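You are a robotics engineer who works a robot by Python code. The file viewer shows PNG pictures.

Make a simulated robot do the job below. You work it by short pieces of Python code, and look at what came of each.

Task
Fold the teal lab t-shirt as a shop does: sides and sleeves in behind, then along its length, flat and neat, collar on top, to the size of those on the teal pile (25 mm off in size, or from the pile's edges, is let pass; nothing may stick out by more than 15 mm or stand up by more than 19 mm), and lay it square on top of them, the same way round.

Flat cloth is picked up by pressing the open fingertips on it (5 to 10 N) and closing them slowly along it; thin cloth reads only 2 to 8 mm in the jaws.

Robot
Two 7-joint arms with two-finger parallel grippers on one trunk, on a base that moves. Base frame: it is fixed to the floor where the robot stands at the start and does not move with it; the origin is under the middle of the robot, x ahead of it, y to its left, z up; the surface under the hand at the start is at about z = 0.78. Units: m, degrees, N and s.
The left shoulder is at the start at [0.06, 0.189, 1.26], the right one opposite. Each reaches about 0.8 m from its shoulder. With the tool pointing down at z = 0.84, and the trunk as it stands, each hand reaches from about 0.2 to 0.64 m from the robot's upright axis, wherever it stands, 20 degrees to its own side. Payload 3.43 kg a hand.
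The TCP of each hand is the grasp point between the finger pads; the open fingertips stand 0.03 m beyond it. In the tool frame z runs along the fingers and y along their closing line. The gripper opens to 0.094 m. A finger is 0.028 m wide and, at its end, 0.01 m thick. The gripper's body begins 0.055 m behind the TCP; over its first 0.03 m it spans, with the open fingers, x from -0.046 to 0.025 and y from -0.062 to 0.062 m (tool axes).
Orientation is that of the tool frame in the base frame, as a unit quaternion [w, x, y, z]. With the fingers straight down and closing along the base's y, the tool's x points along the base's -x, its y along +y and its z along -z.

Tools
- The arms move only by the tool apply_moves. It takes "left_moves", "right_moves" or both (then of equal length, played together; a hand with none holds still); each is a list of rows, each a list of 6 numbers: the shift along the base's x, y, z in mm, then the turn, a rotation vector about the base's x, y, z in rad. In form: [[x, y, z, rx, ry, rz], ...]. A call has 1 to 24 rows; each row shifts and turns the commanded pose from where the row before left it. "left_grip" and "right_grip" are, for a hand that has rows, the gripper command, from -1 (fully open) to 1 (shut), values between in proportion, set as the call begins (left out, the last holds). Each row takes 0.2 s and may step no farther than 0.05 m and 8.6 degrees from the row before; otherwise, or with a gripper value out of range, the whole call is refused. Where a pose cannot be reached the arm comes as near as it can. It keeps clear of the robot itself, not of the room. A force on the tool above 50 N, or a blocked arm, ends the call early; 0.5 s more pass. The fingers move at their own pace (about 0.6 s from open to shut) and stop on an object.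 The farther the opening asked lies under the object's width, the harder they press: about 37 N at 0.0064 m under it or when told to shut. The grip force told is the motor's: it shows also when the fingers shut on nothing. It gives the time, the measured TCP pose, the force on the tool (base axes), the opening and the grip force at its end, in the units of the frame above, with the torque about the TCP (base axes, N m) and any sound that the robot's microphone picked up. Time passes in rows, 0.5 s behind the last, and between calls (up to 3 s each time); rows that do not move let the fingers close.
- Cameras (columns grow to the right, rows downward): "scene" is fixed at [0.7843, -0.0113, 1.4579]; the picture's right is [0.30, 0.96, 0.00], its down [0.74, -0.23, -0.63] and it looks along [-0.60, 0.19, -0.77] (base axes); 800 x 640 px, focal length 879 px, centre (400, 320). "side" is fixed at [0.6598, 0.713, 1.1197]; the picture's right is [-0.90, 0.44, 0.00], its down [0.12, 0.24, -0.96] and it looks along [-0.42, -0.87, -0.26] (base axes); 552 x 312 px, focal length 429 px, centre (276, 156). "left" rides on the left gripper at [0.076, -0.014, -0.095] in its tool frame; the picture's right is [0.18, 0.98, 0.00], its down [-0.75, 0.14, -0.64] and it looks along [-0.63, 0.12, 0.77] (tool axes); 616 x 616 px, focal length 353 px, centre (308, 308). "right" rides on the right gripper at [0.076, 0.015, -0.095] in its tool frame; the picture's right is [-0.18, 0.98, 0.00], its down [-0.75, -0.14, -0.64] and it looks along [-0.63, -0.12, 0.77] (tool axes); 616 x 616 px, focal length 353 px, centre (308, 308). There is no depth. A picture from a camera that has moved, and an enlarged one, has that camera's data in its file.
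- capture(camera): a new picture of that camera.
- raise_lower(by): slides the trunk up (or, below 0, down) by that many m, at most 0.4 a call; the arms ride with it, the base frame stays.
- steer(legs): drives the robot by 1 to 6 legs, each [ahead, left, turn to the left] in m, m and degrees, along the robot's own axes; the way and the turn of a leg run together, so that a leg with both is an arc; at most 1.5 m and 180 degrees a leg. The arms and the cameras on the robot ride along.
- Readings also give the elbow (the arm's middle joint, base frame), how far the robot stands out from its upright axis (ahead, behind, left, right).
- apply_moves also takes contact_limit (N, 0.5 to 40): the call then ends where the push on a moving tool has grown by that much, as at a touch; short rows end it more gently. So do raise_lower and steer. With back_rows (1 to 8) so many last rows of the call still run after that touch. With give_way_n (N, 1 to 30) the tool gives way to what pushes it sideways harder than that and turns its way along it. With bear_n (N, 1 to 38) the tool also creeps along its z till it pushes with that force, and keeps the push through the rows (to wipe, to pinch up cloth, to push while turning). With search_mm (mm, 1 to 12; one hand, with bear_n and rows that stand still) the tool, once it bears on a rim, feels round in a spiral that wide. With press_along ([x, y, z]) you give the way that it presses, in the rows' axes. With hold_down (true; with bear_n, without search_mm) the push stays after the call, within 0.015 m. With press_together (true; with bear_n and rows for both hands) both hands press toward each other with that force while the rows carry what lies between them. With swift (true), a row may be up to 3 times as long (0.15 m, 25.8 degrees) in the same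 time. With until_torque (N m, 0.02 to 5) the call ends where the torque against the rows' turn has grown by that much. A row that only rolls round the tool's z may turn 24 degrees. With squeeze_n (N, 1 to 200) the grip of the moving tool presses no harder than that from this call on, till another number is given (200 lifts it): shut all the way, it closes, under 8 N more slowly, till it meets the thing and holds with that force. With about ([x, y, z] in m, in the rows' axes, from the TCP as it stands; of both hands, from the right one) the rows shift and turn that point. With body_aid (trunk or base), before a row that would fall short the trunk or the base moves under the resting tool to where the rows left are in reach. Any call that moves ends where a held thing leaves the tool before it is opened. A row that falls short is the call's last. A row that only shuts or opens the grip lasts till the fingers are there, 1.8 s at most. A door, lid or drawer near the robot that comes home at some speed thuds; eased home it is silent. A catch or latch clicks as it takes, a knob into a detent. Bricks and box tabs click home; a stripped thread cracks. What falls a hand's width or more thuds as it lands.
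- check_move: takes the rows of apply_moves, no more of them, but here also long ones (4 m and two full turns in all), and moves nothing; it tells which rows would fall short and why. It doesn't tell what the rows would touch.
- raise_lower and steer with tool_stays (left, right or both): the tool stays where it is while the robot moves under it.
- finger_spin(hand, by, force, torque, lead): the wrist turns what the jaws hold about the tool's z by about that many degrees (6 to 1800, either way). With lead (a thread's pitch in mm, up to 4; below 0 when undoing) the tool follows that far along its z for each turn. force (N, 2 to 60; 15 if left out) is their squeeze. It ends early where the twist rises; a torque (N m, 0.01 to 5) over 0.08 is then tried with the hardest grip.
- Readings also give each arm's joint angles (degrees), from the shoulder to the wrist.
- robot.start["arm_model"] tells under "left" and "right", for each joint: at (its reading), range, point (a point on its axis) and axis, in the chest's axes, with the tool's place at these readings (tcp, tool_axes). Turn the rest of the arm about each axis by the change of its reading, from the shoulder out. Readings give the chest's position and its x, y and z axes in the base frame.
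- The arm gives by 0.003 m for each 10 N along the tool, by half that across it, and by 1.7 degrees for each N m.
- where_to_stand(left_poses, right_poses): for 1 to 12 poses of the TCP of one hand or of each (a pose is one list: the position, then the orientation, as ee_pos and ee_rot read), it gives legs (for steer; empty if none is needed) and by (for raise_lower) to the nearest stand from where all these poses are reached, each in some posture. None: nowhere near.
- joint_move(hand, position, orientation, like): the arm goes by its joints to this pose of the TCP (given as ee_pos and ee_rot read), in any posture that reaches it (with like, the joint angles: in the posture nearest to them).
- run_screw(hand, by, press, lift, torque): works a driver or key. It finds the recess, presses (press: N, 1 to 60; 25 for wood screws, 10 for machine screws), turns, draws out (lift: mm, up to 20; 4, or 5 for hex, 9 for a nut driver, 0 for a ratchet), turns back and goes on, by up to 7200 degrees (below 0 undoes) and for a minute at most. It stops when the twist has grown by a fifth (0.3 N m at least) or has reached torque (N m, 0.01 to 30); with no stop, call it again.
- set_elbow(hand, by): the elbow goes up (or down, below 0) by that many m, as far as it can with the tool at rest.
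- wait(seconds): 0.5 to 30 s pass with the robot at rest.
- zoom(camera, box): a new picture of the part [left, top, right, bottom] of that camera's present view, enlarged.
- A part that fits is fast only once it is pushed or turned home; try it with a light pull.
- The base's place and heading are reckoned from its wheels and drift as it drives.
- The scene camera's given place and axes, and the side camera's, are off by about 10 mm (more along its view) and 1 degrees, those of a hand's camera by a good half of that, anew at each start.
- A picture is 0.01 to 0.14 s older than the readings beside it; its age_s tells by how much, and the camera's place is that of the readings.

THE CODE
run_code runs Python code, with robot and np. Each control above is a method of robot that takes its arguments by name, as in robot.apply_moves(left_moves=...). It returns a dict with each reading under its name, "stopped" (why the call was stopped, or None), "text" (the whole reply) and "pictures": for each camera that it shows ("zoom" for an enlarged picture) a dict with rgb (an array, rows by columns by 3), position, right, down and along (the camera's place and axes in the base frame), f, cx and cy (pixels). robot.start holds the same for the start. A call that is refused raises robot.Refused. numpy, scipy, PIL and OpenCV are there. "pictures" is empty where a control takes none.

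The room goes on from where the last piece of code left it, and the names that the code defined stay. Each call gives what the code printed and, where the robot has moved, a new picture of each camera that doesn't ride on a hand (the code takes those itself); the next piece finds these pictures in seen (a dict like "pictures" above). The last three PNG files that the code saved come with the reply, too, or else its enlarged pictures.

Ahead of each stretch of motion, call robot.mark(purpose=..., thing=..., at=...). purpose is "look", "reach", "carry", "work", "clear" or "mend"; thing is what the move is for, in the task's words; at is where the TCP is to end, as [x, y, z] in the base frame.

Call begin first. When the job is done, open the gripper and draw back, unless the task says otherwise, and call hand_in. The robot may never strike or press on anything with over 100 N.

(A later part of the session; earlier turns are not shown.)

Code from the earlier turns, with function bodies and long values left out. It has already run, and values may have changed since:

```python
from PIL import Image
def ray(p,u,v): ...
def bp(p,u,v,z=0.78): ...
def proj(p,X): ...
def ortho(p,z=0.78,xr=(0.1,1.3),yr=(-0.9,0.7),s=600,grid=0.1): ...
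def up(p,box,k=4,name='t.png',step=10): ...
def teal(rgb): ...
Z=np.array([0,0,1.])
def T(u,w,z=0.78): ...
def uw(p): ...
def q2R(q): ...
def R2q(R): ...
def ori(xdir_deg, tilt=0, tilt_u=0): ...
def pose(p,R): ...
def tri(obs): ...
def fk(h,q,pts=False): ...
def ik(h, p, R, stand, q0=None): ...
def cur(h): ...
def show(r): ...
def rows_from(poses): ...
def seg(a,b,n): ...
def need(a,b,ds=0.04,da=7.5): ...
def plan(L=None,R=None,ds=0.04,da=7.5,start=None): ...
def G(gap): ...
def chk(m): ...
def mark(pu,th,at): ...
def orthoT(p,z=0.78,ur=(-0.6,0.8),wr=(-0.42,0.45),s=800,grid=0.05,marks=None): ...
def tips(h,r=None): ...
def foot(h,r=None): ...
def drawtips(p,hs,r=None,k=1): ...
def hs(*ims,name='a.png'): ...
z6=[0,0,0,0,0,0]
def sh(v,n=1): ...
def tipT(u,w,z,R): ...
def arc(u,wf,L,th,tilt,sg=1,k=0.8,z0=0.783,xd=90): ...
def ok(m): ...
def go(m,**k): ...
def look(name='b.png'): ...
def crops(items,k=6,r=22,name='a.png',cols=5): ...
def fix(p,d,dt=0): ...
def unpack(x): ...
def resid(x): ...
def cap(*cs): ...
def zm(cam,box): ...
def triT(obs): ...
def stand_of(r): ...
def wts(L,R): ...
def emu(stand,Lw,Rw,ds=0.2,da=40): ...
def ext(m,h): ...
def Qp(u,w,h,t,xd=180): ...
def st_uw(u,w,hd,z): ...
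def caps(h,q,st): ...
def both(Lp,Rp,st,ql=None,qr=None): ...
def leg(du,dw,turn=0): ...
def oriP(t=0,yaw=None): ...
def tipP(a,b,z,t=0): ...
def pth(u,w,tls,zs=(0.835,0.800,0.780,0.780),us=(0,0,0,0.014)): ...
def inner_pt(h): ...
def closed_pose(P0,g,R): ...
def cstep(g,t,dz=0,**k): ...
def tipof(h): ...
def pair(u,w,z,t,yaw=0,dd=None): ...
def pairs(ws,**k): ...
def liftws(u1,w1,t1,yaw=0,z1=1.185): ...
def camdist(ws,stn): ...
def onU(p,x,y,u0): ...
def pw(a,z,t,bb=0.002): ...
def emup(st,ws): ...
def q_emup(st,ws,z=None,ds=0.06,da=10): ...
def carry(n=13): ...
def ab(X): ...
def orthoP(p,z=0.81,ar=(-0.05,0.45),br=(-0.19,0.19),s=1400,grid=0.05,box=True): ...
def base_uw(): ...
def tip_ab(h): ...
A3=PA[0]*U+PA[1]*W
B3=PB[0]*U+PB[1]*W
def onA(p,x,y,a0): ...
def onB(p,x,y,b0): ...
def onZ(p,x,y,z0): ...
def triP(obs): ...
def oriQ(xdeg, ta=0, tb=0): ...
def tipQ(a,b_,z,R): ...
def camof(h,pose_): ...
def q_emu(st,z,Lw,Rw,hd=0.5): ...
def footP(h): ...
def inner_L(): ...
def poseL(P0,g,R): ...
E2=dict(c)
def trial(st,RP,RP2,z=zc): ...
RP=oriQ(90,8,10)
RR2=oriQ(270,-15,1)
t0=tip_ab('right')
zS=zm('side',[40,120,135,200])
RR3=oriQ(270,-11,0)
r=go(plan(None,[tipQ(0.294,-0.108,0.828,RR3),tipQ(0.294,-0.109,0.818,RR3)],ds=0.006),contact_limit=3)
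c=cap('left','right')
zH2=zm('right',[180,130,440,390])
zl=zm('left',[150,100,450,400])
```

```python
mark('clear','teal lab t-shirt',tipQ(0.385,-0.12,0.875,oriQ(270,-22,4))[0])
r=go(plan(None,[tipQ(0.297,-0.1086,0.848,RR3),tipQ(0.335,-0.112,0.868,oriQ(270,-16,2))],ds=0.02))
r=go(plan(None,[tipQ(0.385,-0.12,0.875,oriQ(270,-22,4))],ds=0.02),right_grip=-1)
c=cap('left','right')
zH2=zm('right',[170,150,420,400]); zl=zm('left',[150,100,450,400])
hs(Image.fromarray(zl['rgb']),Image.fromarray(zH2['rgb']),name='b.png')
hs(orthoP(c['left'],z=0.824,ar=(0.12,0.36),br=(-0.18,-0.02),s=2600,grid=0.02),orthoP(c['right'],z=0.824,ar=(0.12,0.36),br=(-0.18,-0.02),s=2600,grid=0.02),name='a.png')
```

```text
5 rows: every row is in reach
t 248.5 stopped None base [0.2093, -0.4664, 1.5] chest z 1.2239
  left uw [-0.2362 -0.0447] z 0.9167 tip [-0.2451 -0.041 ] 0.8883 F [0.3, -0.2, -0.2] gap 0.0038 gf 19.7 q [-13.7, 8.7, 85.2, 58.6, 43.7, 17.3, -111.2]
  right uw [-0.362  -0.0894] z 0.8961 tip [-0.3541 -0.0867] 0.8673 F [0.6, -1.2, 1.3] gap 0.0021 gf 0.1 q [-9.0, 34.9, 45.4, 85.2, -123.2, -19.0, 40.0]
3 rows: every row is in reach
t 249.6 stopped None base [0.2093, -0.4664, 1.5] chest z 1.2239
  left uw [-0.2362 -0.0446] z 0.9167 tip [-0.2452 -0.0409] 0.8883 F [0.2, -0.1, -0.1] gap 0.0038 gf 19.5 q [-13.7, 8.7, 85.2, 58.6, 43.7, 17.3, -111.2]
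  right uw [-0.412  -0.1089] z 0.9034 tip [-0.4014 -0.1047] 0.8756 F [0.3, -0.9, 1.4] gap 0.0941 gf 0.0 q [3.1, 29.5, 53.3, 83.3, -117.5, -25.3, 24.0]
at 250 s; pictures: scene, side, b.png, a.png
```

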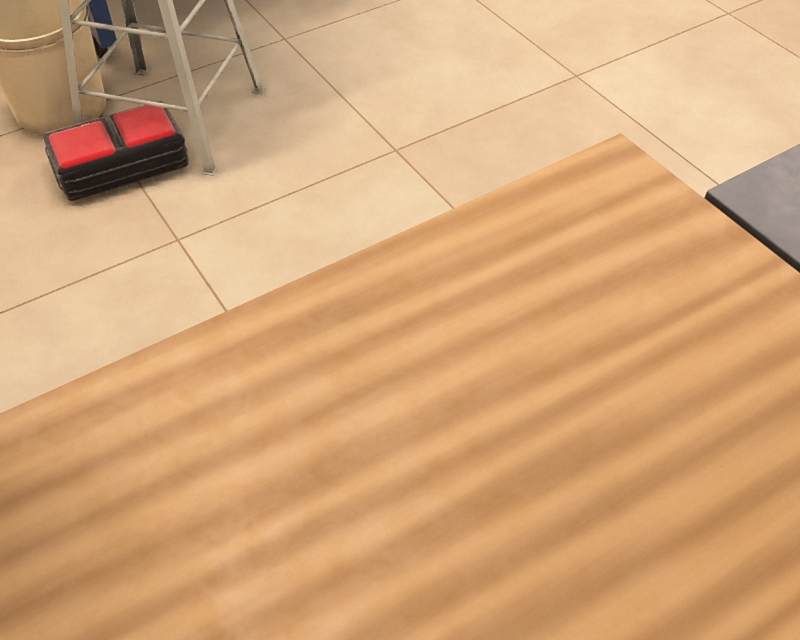

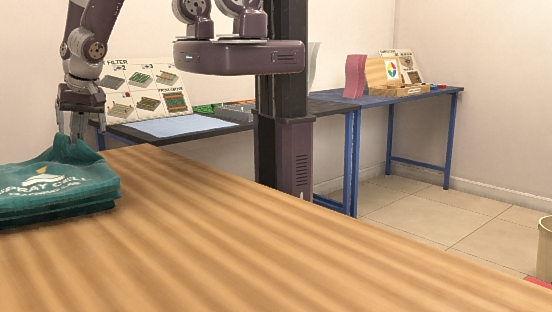

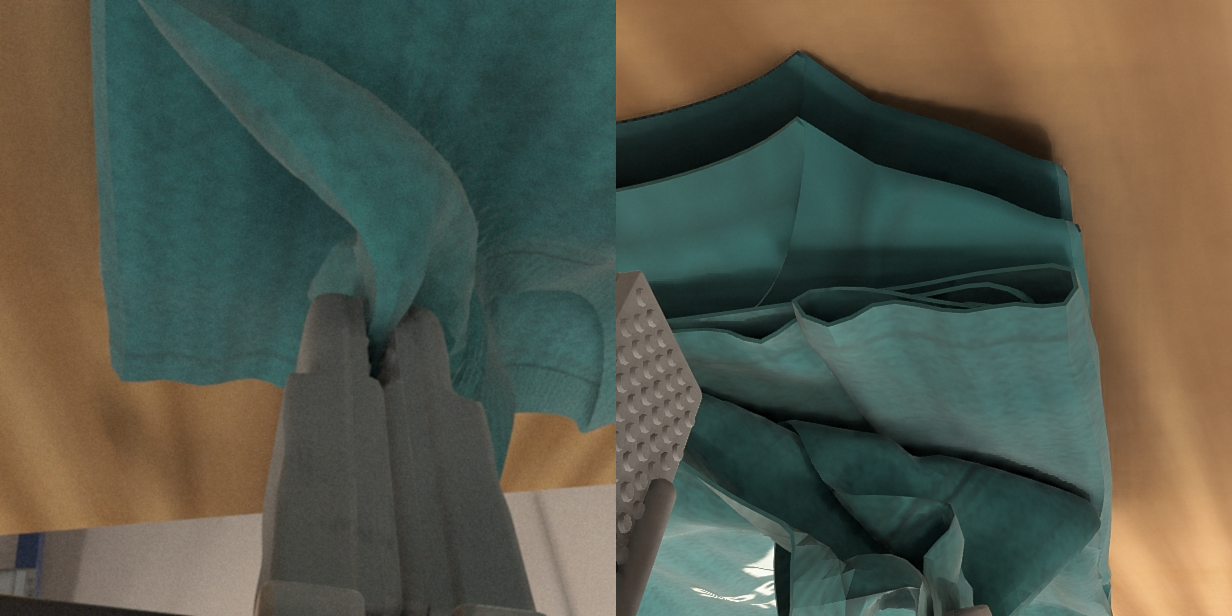

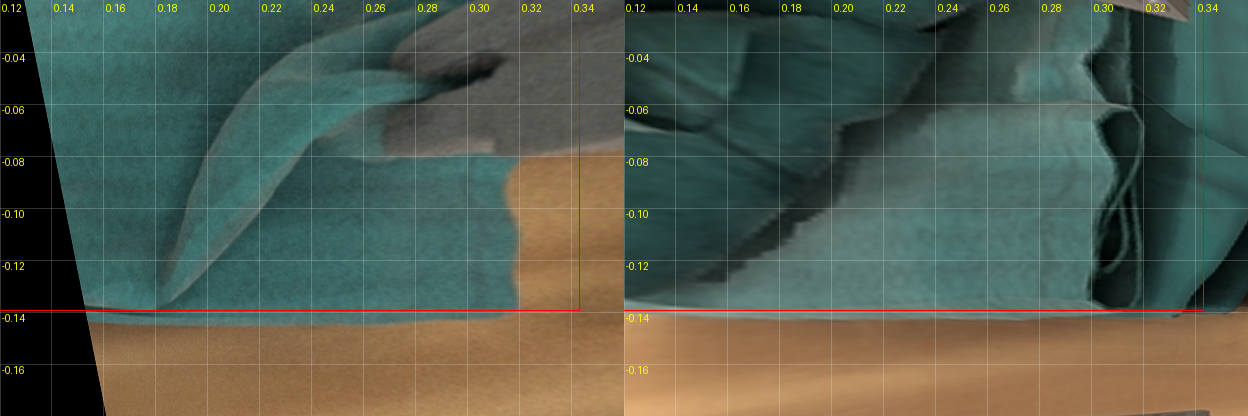

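```python
Lw=[tipQ(0.25,-0.106,0.883,oriQ(90,13,10)),tipQ(0.272,-0.123,0.866,oriQ(90,10,10)),tipQ(0.283,-0.131,0.85,RP),tipQ(0.285,-0.133,0.839,RP)]
mark('carry','teal lab t-shirt',Lw[-1][0])
r=go(plan(Lw,None,ds=0.014))
print(tip_ab('left'))
c=look()
zH2=zm('right',[200,190,420,410]); zl=zm('left',[200,100,500,400])
hs(Image.fromarray(zl['rgb']),Image.fromarray(zH2['rgb']),name='a.png')
```

```text
9 rows: every row is in reach
t 251.8 stopped None base [0.2093, -0.4664, 1.5] chest z 1.2239
  left uw [-0.2964 -0.1037] z 0.8686 tip [-0.3013 -0.0993] 0.8393 F [0.4, 0.6, 0.4] gap 0.0038 gf 20.1 q [-32.1, 31.5, 58.7, 76.4, 31.8, 0.7, -84.6]
  right uw [-0.4121 -0.1092] z 0.9033 tip [-0.4015 -0.1051] 0.8755 F [0.2, -0.9, 1.1] gap 0.0941 gf 0.0 q [3.1, 29.5, 53.2, 83.3, -117.6, -25.2, 24.1]
[ 0.2854 -0.1334  0.8393]
at 252 s; pictures: scene, side, b.png, a.png
```

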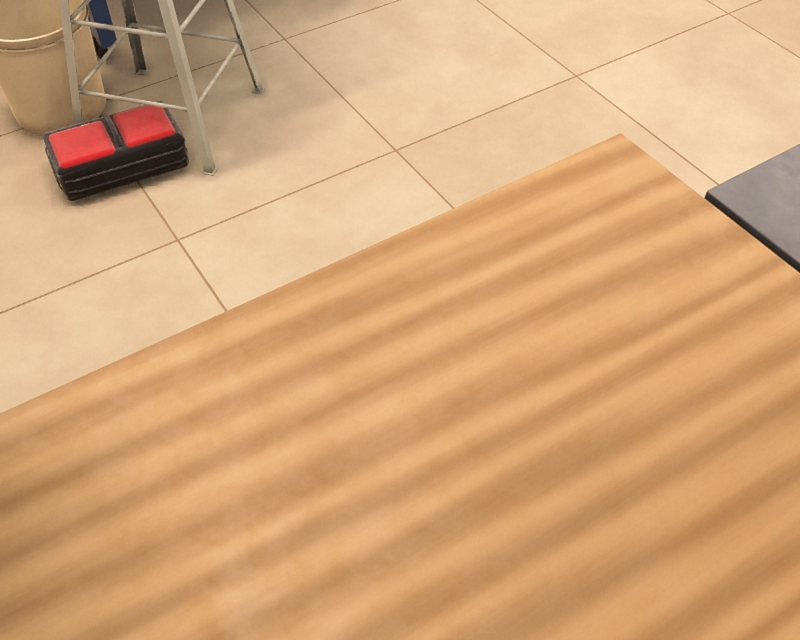

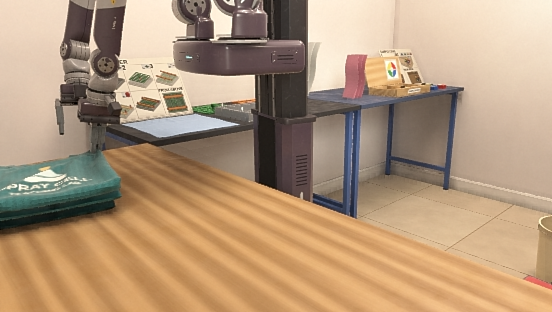

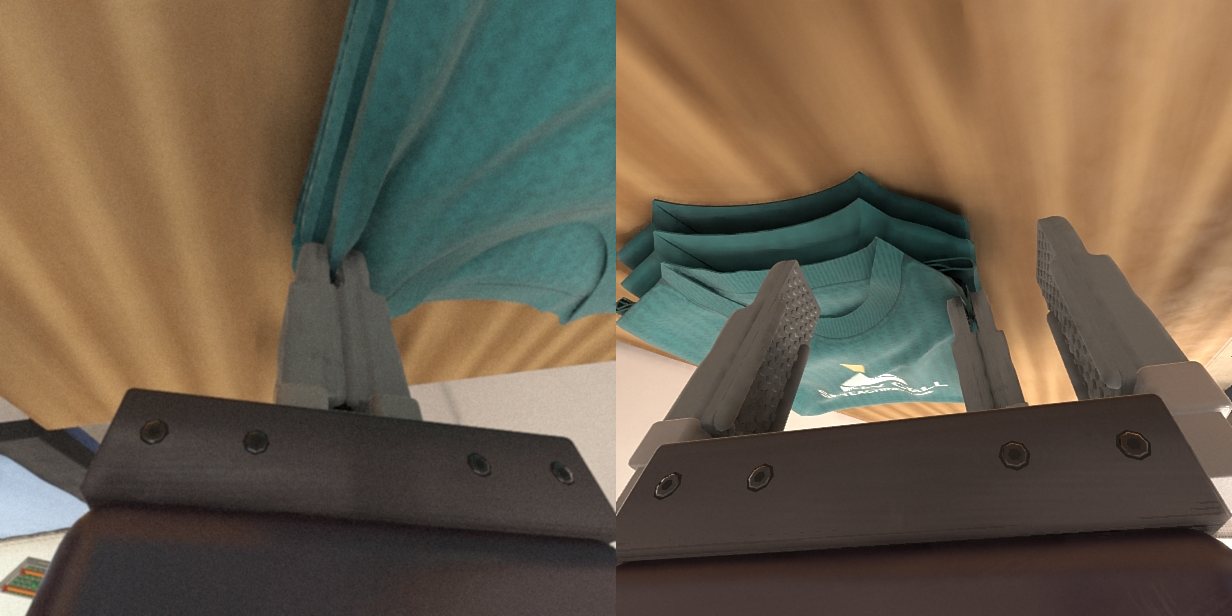

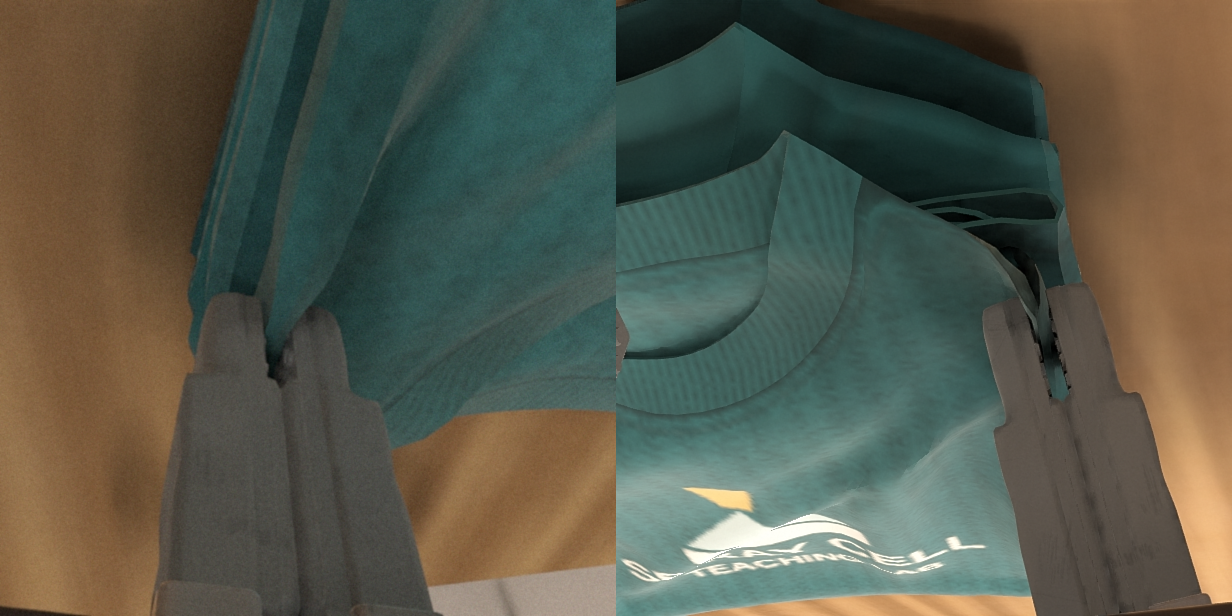

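```python
t0=tip_ab('left')
Lw=[tipQ(t0[0],t0[1]-0.005,0.843,RP),tipQ(t0[0]-0.003,t0[1]-0.006,0.87,RP)]
mark('clear','teal lab t-shirt',tipQ(0.05,0.0,1.0,oriQ(90,-4,0))[0])
r=go(plan(Lw,None,ds=0.014),left_grip=G(0.022),squeeze_n=200)
Lw=[tipQ(0.2,-0.08,0.94,oriQ(90,3,6)),tipQ(0.05,0.005,1.0,oriQ(90,-4,0))]
r=go(plan(Lw,None,ds=0.04),left_grip=-1)
c=look(); E4=dict(c)
hs(orthoP(c['left'],z=0.836,ar=(-0.05,0.40),br=(-0.19,0.19),s=2000,grid=0.025),name='a.png')
zS=zm('side',[0,130,140,240]); Image.fromarray(zS['rgb']).resize((1104,624),Image.BICUBIC).save('c.png')
```

```text
3 rows: every row is in reach
t 252.8 stopped None base [0.2093, -0.4664, 1.5] chest z 1.2239
  left uw [-0.2922 -0.1087] z 0.8994 tip [-0.2971 -0.1043] 0.8701 F [0.4, -0.1, -0.2] gap 0.022 gf 0.0 q [-32.2, 27.3, 54.0, 85.3, 30.9, 0.8, -83.7]
  right uw [-0.4125 -0.1089] z 0.9032 tip [-0.4019 -0.1048] 0.8755 F [0.1, -1.0, 1.1] gap 0.0941 gf 0.1 q [3.1, 29.6, 53.1, 83.3, -117.7, -25.3, 24.2]
9 rows: every row is in reach
t 255.2 stopped None base [0.2093, -0.4664, 1.5] chest z 1.2239
  left uw [-0.0955  0.0779] z 1.029 tip [-0.0936  0.0783] 0.9991 F [0.2, -0.1, -0.2] gap 0.0938 gf 0.0 q [2.7, 42.4, 6.4, 91.3, -5.9, 39.9, -83.9]
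  right uw [-0.412  -0.1088] z 0.9033 tip [-0.4015 -0.1047] 0.8755 F [0.0, -1.2, 1.2] gap 0.0941 gf 0.0 q [3.1, 29.4, 53.3, 83.4, -117.6, -25.3, 24.0]
at 255 s; pictures: scene, side, b.png, a.png, c.png
```

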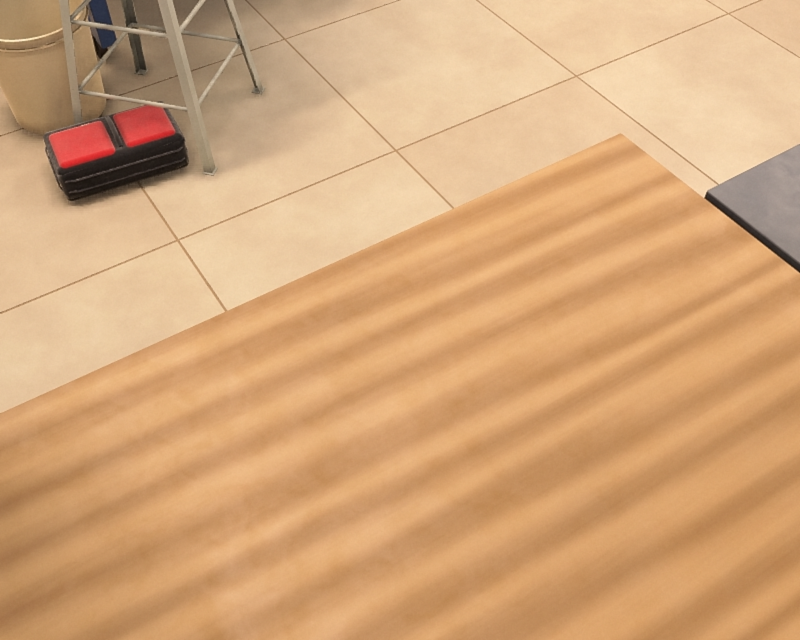

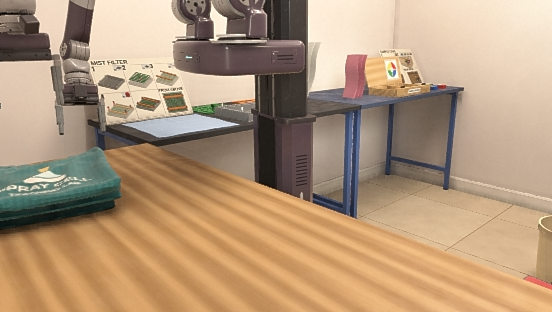

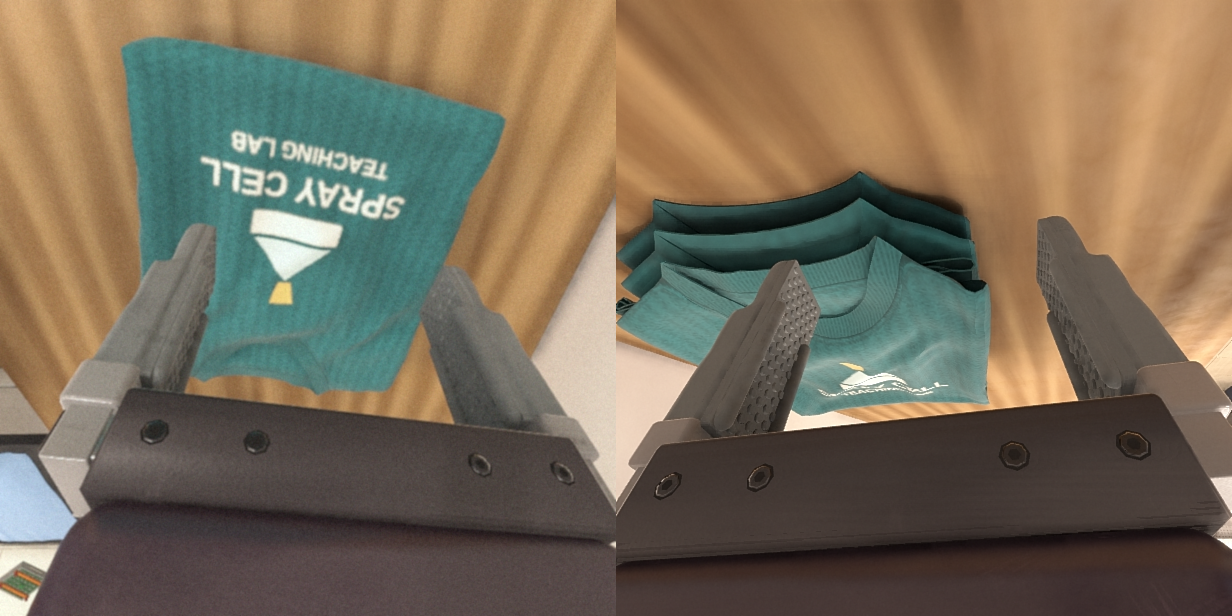

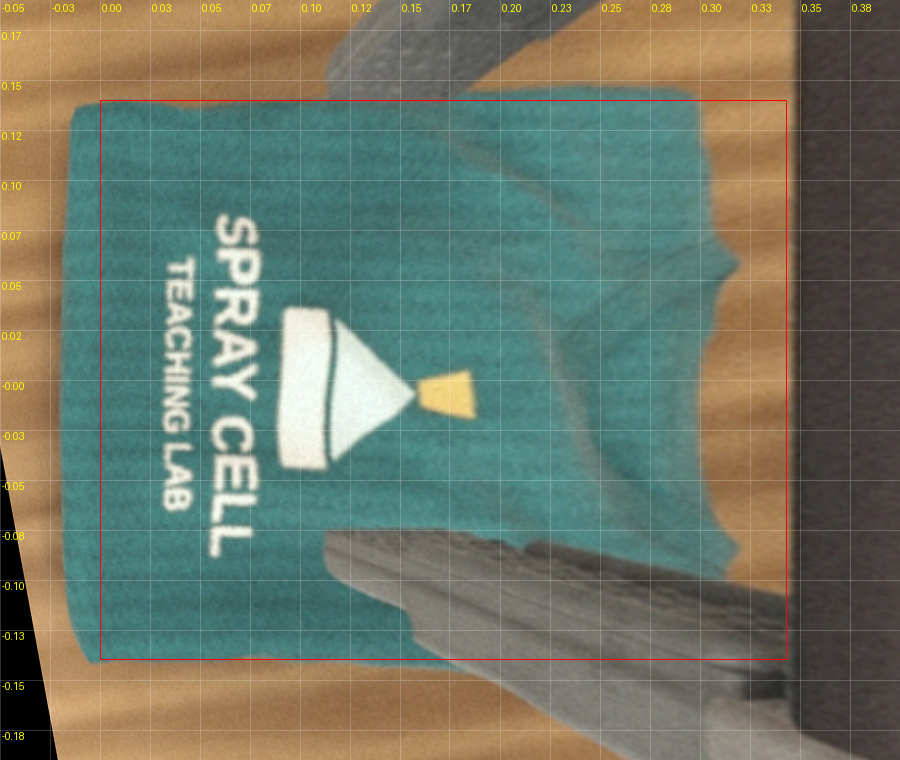

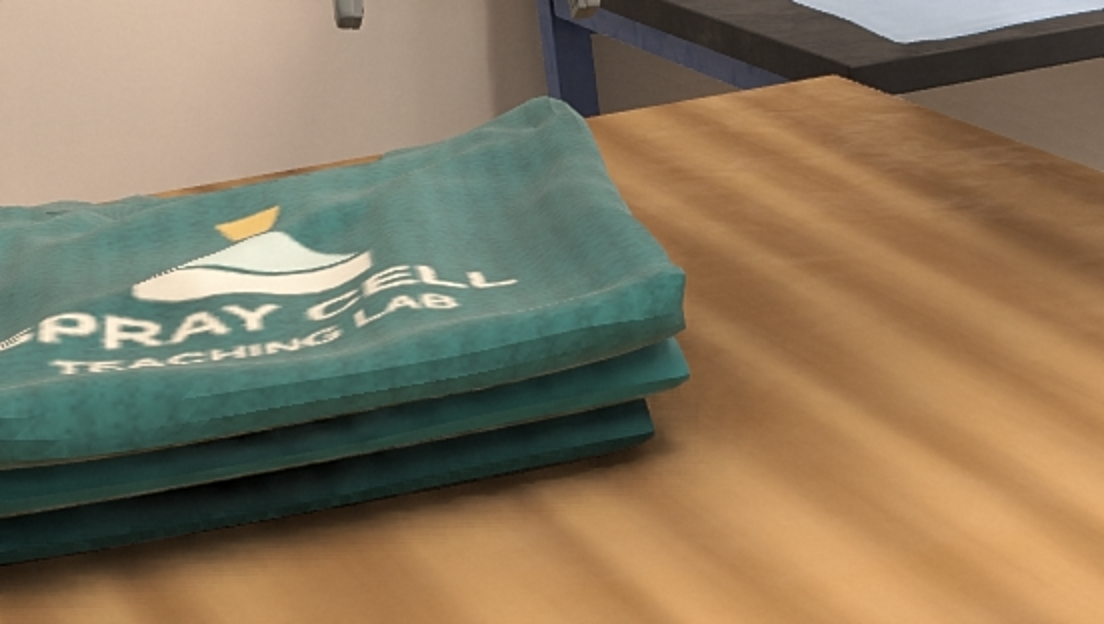

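```python
zG=zm('right',[0,220,130,350]); zH=zm('right',[260,200,400,340])
hs(Image.fromarray(zG['rgb']),Image.fromarray(zH['rgb']),name='b.png')
zI=zm('right',[160,250,400,430]); zL=zm('left',[180,240,420,420])
hs(Image.fromarray(zI['rgb']),Image.fromarray(zL['rgb']),name='a.png')
zS2=zm('side',[60,138,130,200]); Image.fromarray(zS2['rgb']).resize((1104,624),Image.BICUBIC).save('c.png')
for h in ('left','right'): print(ab(np.array(c[h]['position'])),c[h]['position'][2])
```

```text
[-0.0276 -0.02  ] 1.1321108164761633
[ 0.5041 -0.1455] 0.9572562928618052
at 255 s; pictures: b.png, a.png, c.png
```

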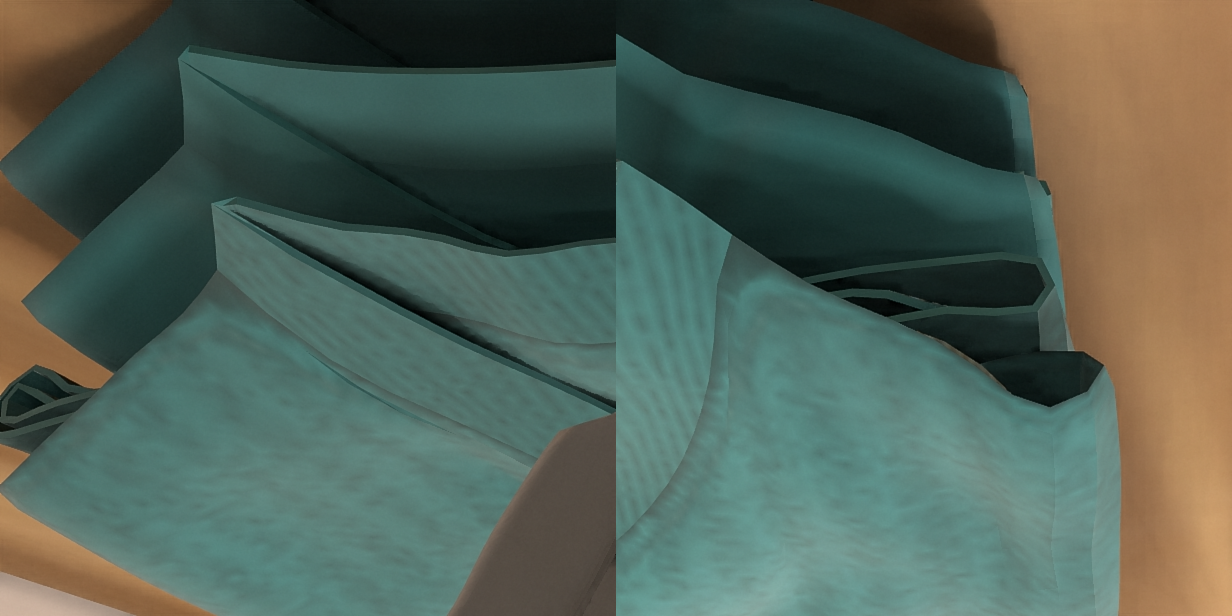

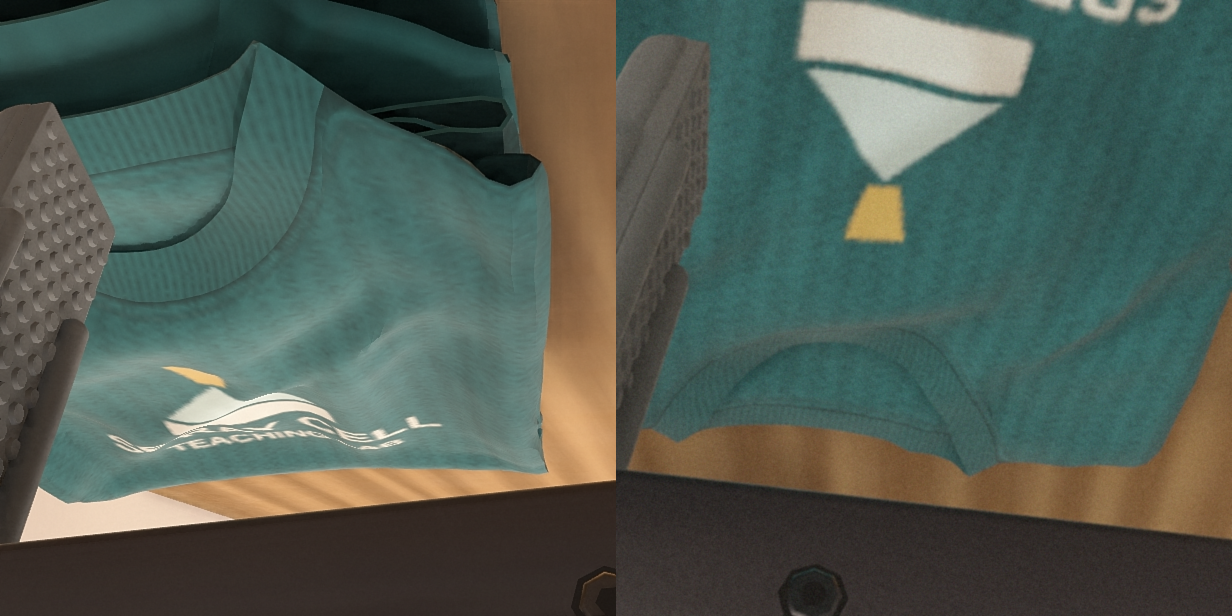

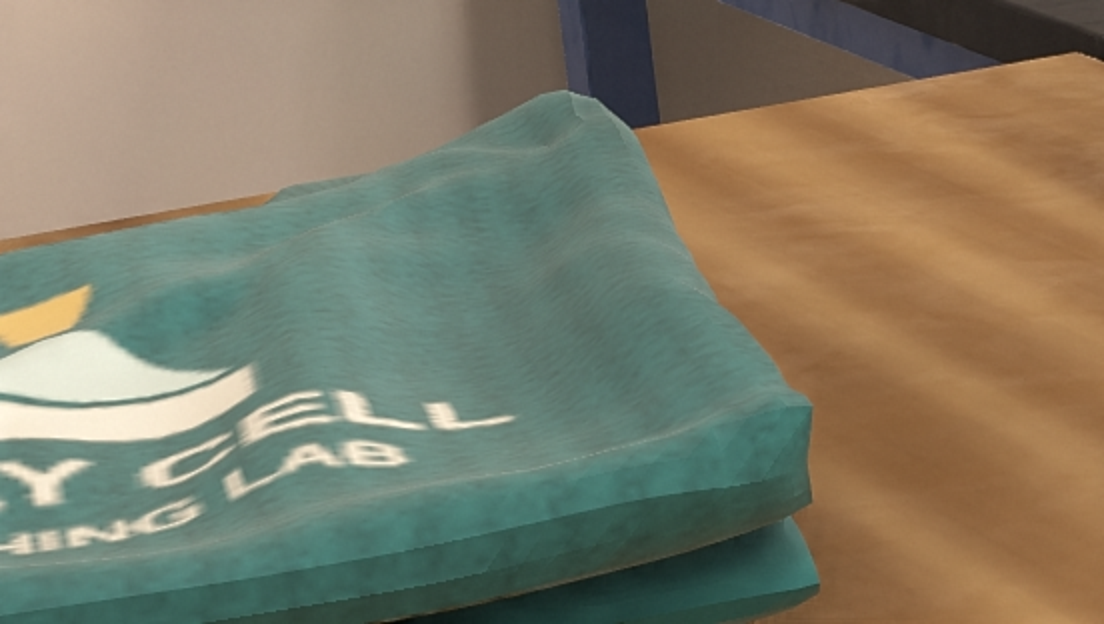

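```python
Lc=c['left']; Rc=c['right']
print('shoulder top',triP([(zH,435,405),(zS2,567/2,91/2)]),onA(zH,435,405,0.308),onA(zS2,567/2,91/2,0.308))
print('shoulder nose',onA(zH,488,365,0.308),onA(zH,503,480,0.28),'hem nose',onA(zH,437,285,0.311),'pile',onA(zH,432,185,0.312))
print('far: hem',onA(zG,2,425,0.301),'shoulder',onA(zG,0,488,0.30),'pile',onA(zG,22,300,0.315))
print('yellow near corner',triP([(zL,229,238),(zS2,90/2,285/2)]),triP([(zL,229,238),(zI,221,377)]))
print('apex',triP([(zL,268,182),(zS2,55/2,335/2)]),triP([(zL,268,182),(zI,212,388)]))
print('bar near corner',triP([(zL,181,56),(zS2,250/2,364/2)]))
print('L end',triP([(Lc,201,157),(zS2,515/2,418/2)]),triP([(Lc,201,157),(zI,442,424)]))
print('B',triP([(Lc,232,131),(zS2,408/2,460/2)]))
print('near fold corner top',triP([(Lc,124,47),(zS2,810/2,405/2)]),triP([(Lc,124,47),(zI,547,471)]))
print('far fold corner',triP([(Lc,503,119),(Rc,186,414)]))
print('tips',triP([(zL,352,475),(zG,215,203)]),triP([(zL,62,440),(zI,254,41)]))
print('pile tips',onZ(Rc,245,198,0.803),onZ(zG,182,52,0.803))
```

```text
shoulder top (array([ 0.3084, -0.1466,  0.8463]), [0.0077, 0.0077]) [ 0.3081 -0.139   0.8444] [ 0.308  -0.1542  0.8473]
shoulder nose [ 0.3081 -0.147   0.8386] [ 0.2801 -0.1477  0.8432] hem nose [ 0.311  -0.1408  0.8258] pile [ 0.312  -0.1413  0.8082]
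far: hem [0.301  0.1543 0.8223] shoulder [0.3001 0.15   0.8344] pile [0.315  0.1416 0.8068]
yellow near corner (array([ 0.178 , -0.024 ,  0.8473]), [0.0052, 0.0052]) (array([ 0.1812, -0.0177,  0.8443]), [0.001, 0.001])
apex (array([ 0.152 , -0.0134,  0.8441]), [0.006, 0.006]) (array([ 0.1562, -0.0053,  0.84  ]), [0.002, 0.002])
bar near corner (array([ 0.1088, -0.0482,  0.842 ]), [0.0044, 0.0044])
L end (array([ 0.0554, -0.0921,  0.8357]), [0.0038, 0.0038]) (array([ 0.0561, -0.0878,  0.8337]), [0.0009, 0.0009])
B (array([ 0.0316, -0.0683,  0.8381]), [0.0034, 0.0034])
near fold corner top (array([-0.0073, -0.1389,  0.8463]), [0.0036, 0.0036]) (array([-0.007 , -0.1355,  0.8454]), [0.0002, 0.0002])
far fold corner (array([-0.0085,  0.1407,  0.844 ]), [0.0103, 0.0103])
tips (array([0.3451, 0.0654, 0.817 ]), [0.0027, 0.0027]) (array([ 0.3415, -0.0849,  0.8171]), [0.0026, 0.0026])
pile tips [ 0.3604 -0.0789  0.803 ] [0.36   0.0653 0.803 ]
at 255 s; pictures: none, as the robot has not moved
```

```python
RR4=oriQ(270,-10,4); g=0.044
bc=-0.1535+g/2
Rw=[tipQ(0.32,bc,0.868,oriQ(270,-14,4)),tipQ(0.275,bc,0.858,RR4),tipQ(0.272,bc,0.8345,RR4)]
mark('mend','teal lab t-shirt',tipQ(0.272,bc+0.015,0.8345,RR4)[0])
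r=go(plan(None,Rw,ds=0.018),right_grip=G(g))
print(np.round([[np.r_[ab(x),x[2]] for x in f] for f in tips('right',None)],3).tolist())
c=cap('left','right')
zH=zm('right',[200,130,460,390]); zl=zm('left',[90,230,270,410])
hs(Image.fromarray(zl['rgb']),Image.fromarray(zH['rgb']),name='b.png')
```

```text
9 rows: every row is in reach
t 257.4 stopped None base [0.2093, -0.4664, 1.5] chest z 1.2239
  left uw [-0.0949  0.0782] z 1.029 tip [-0.093   0.0787] 0.9991 F [0.2, 0.0, -0.1] gap 0.0938 gf 0.1 q [2.6, 42.3, 6.4, 91.4, -6.1, 39.9, -83.7]
  right uw [-0.2928 -0.098 ] z 0.8635 tip [-0.288 -0.095] 0.834 F [-0.3, -0.3, 1.0] gap 0.0441 gf 0.0 q [-23.8, 39.8, 45.1, 84.7, -110.7, -8.7, 41.3]
[[[0.258, -0.11, 0.838], [0.286, -0.11, 0.833], [0.286, -0.1, 0.834], [0.258, -0.1, 0.839]], [[0.257, -0.153, 0.835], [0.285, -0.154, 0.83], [0.285, -0.164, 0.829], [0.257, -0.163, 0.834]]]
at 257 s; pictures: scene, side, b.png
```

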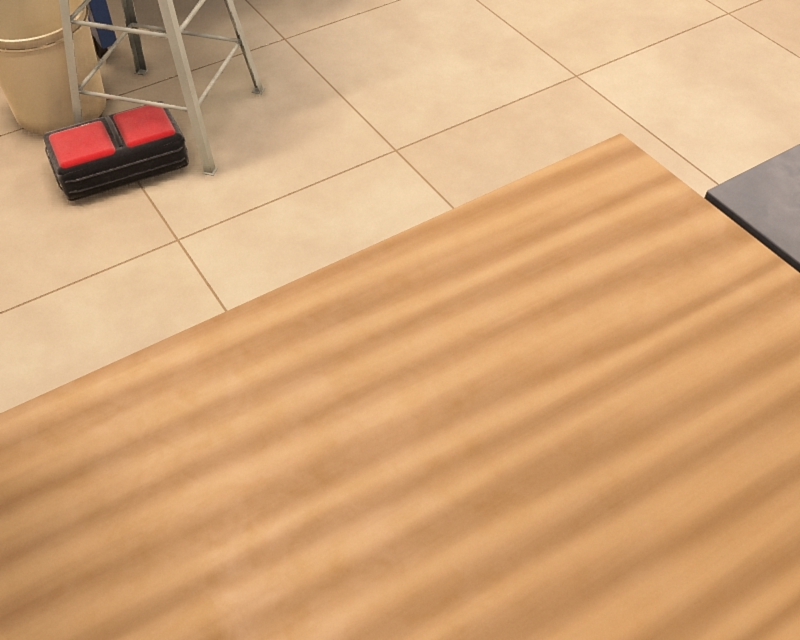

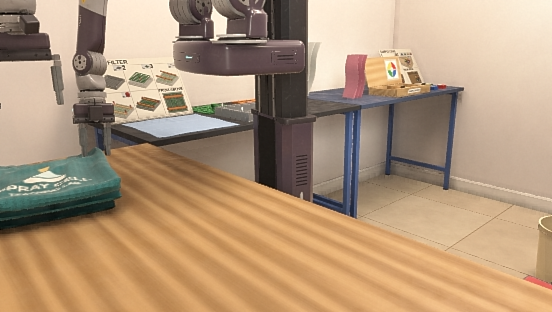

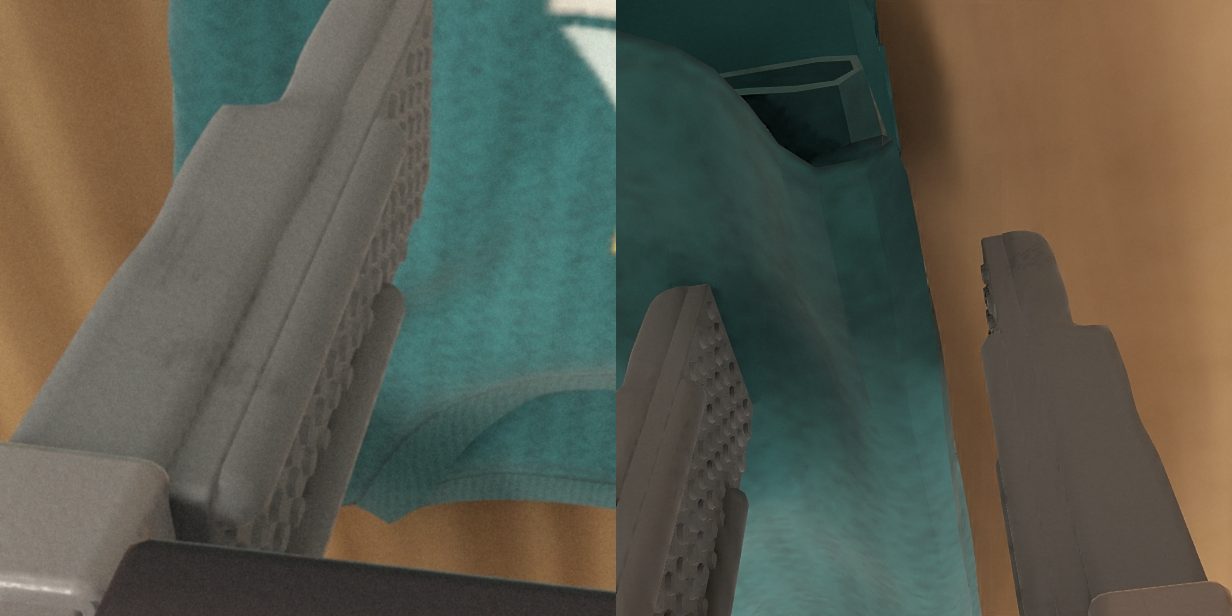

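```python
t0=tip_ab('right')
r=go({'right_moves':sh(0.012*B3,4)},right_grip=G(0.036))
mark('clear','teal lab t-shirt',tipQ(0.38,-0.04,0.93,oriQ(270,-14,4))[0])
t1=tip_ab('right')
r=go(plan(None,[tipQ(t1[0],t1[1]-0.002,0.85,RR4),tipQ(0.285,t1[1]-0.003,0.872,RR4)],ds=0.016),right_grip=G(0.042))
r=go(plan(None,[tipQ(0.33,-0.08,0.905,oriQ(270,-12,4)),tipQ(0.37,-0.02,0.93,oriQ(270,-13,4))],ds=0.035),right_grip=-1)
c=look(); E5=dict(c)
zS2=zm('side',[0,130,140,240]); Image.fromarray(zS2['rgb']).resize((1104,624),Image.BICUBIC).save('c.png')
zI=zm('right',[90,90,520,420]); Image.fromarray(zI['rgb']).resize((1232,1232),Image.BICUBIC).save('a.png')
print(ab(np.array(c['right']['position'])),c['right']['position'][2])
```

```text
4 rows: every row is in reach
t 258.5 stopped None base [0.2093, -0.4664, 1.5] chest z 1.2239
  left uw [-0.095   0.0783] z 1.0289 tip [-0.093   0.0787] 0.999 F [0.2, 0.0, 0.0] gap 0.0938 gf 0.0 q [2.6, 42.3, 6.4, 91.4, -6.1, 39.9, -83.7]
  right uw [-0.2949 -0.0852] z 0.8634 tip [-0.2902 -0.0823] 0.8339 F [-0.1, -0.4, 1.2] gap 0.036 gf 0.0 q [-23.1, 44.5, 37.6, 87.0, -114.3, -9.0, 44.4]
4 rows: every row is in reach
t 259.8 stopped None base [0.2093, -0.4664, 1.5] chest z 1.2239
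  left uw [-0.0951  0.078 ] z 1.0291 tip [-0.0932  0.0785] 0.9992 F [0.1, 0.1, 0.0] gap 0.0938 gf 0.0 q [2.6, 42.3, 6.4, 91.3, -6.0, 39.9, -83.7]
  right uw [-0.3085 -0.091 ] z 0.9015 tip [-0.3036 -0.0881] 0.872 F [0.4, -0.6, 0.8] gap 0.042 gf 0.0 q [-21.1, 39.9, 32.2, 96.5, -118.4, -9.7, 46.0]
5 rows: every row is in reach
t 261.2 stopped None base [0.2093, -0.4664, 1.5] chest z 1.2239
  left uw [-0.0956  0.078 ] z 1.0291 tip [-0.0936  0.0785] 0.9992 F [0.1, -0.2, -0.3] gap 0.0938 gf 0.1 q [2.6, 42.2, 6.4, 91.5, -6.1, 39.8, -83.7]
  right uw [-0.4112 -0.0055] z 0.959 tip [-0.405  -0.0023] 0.9298 F [0.5, -0.4, 1.0] gap 0.0941 gf 0.1 q [-5.1, 50.9, 6.8, 93.3, -151.4, -27.5, 66.0]
[ 0.4752 -0.0434] 1.0295682502719374
at 261 s; pictures: scene, side, b.png, c.png, a.png
```

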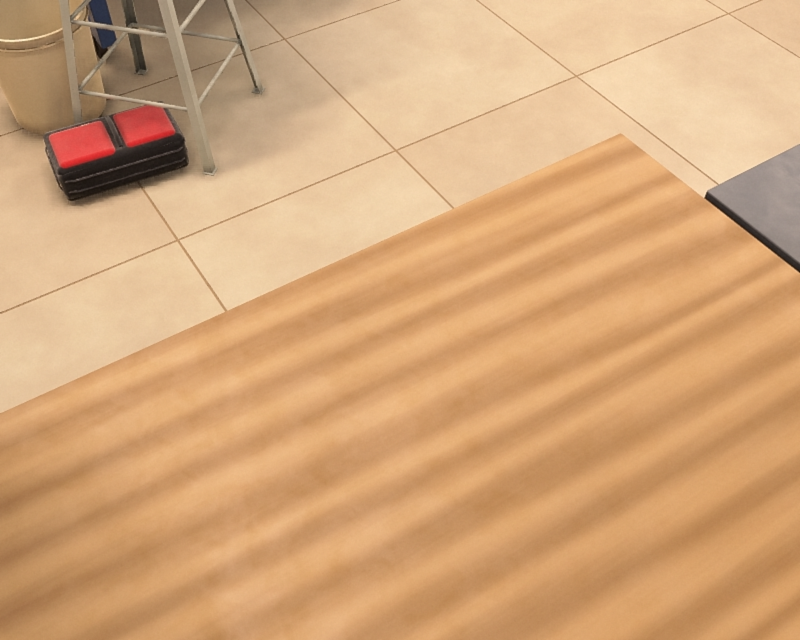

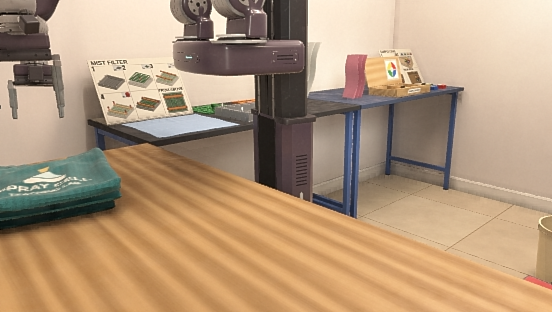

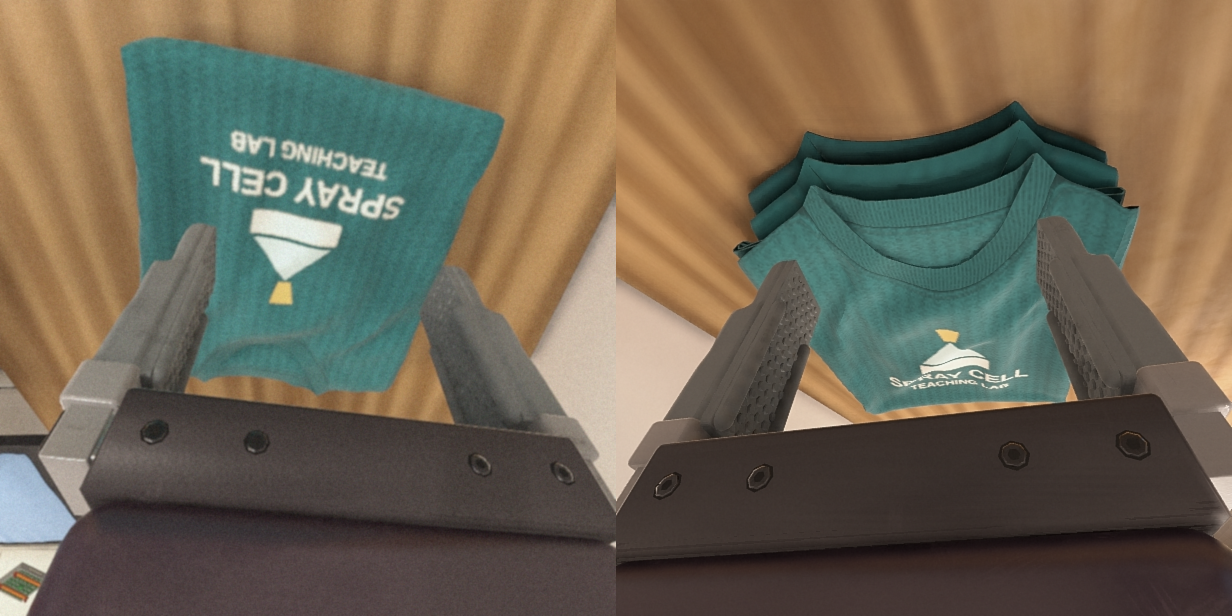

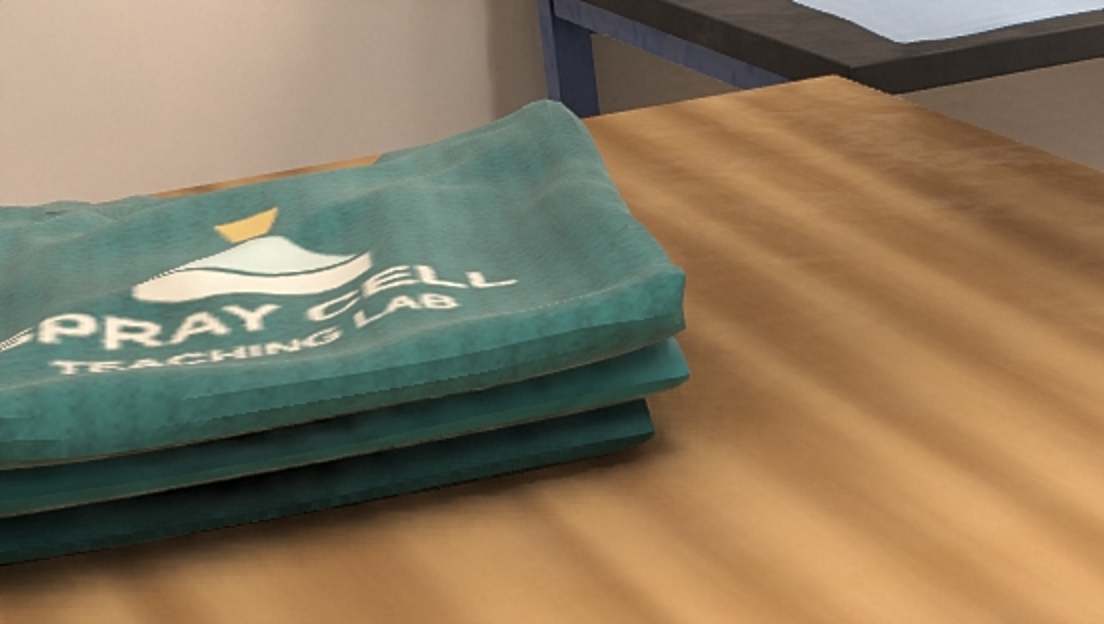

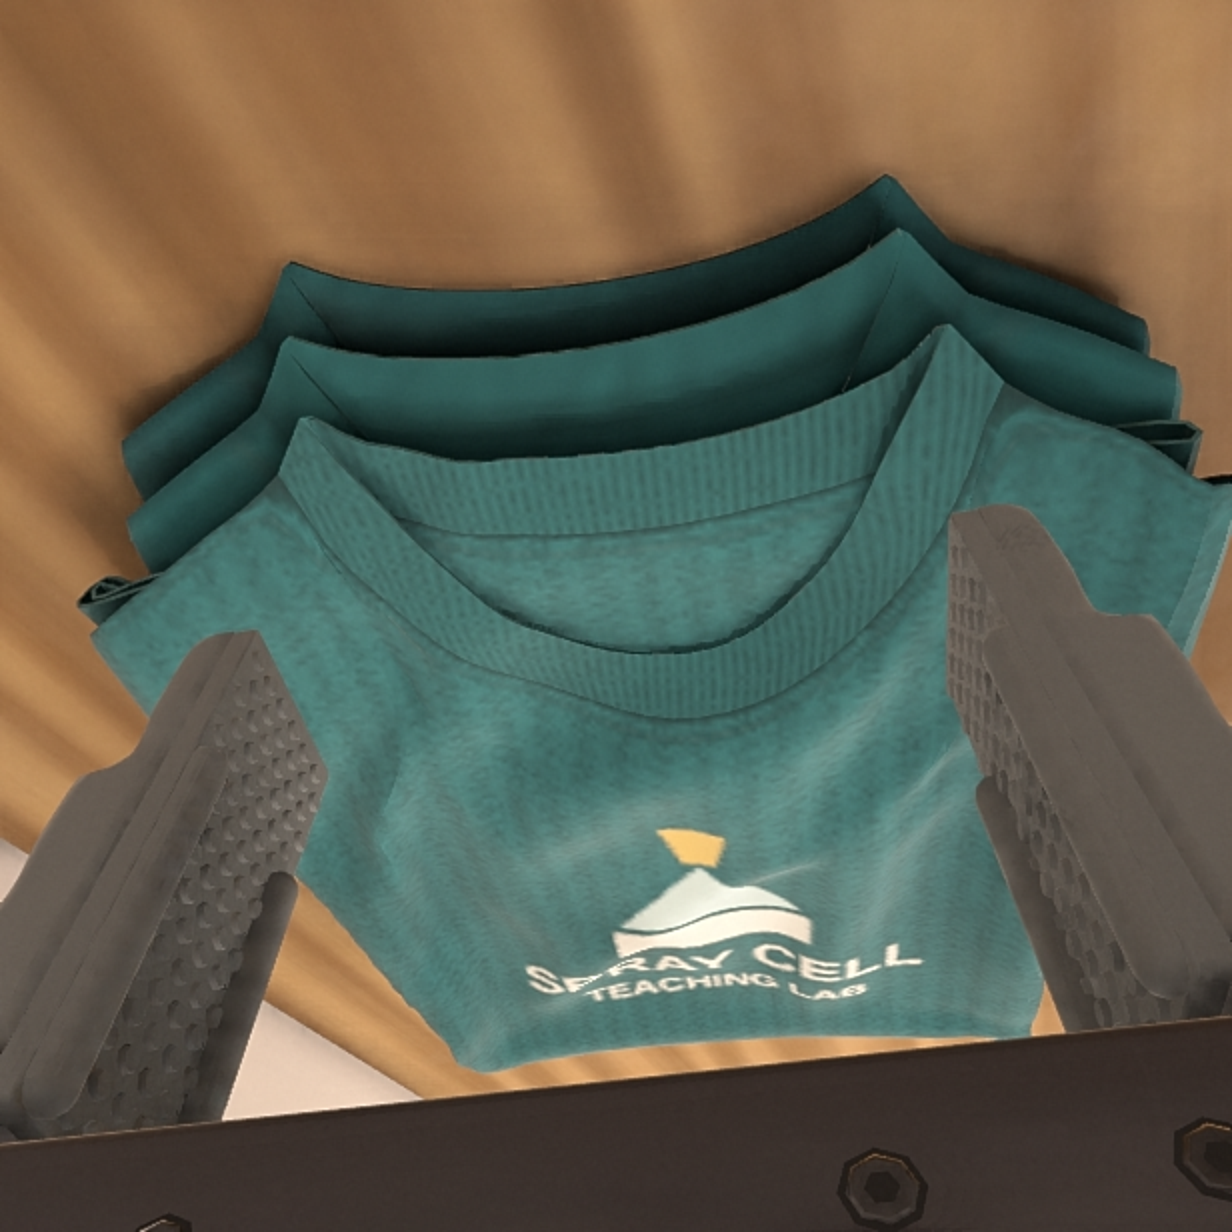

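```python
zG5=zm('right',[105,170,205,270]); zH5=zm('right',[450,135,550,235])
hs(Image.fromarray(zG5['rgb']),Image.fromarray(zH5['rgb']),name='b.png')
R4=E4['right']; R5=c['right']; R2=E2['right']
def px(box,x,y): s=(box[2]-box[0])/616; return (box[0]+x*s, box[1]+y*s)
print(tip_ab('left'),tip_ab('right'))
```

```text
[0.0495 0.0048 0.9992] [ 0.3703 -0.0196  0.9298]
at 261 s; pictures: b.png
```

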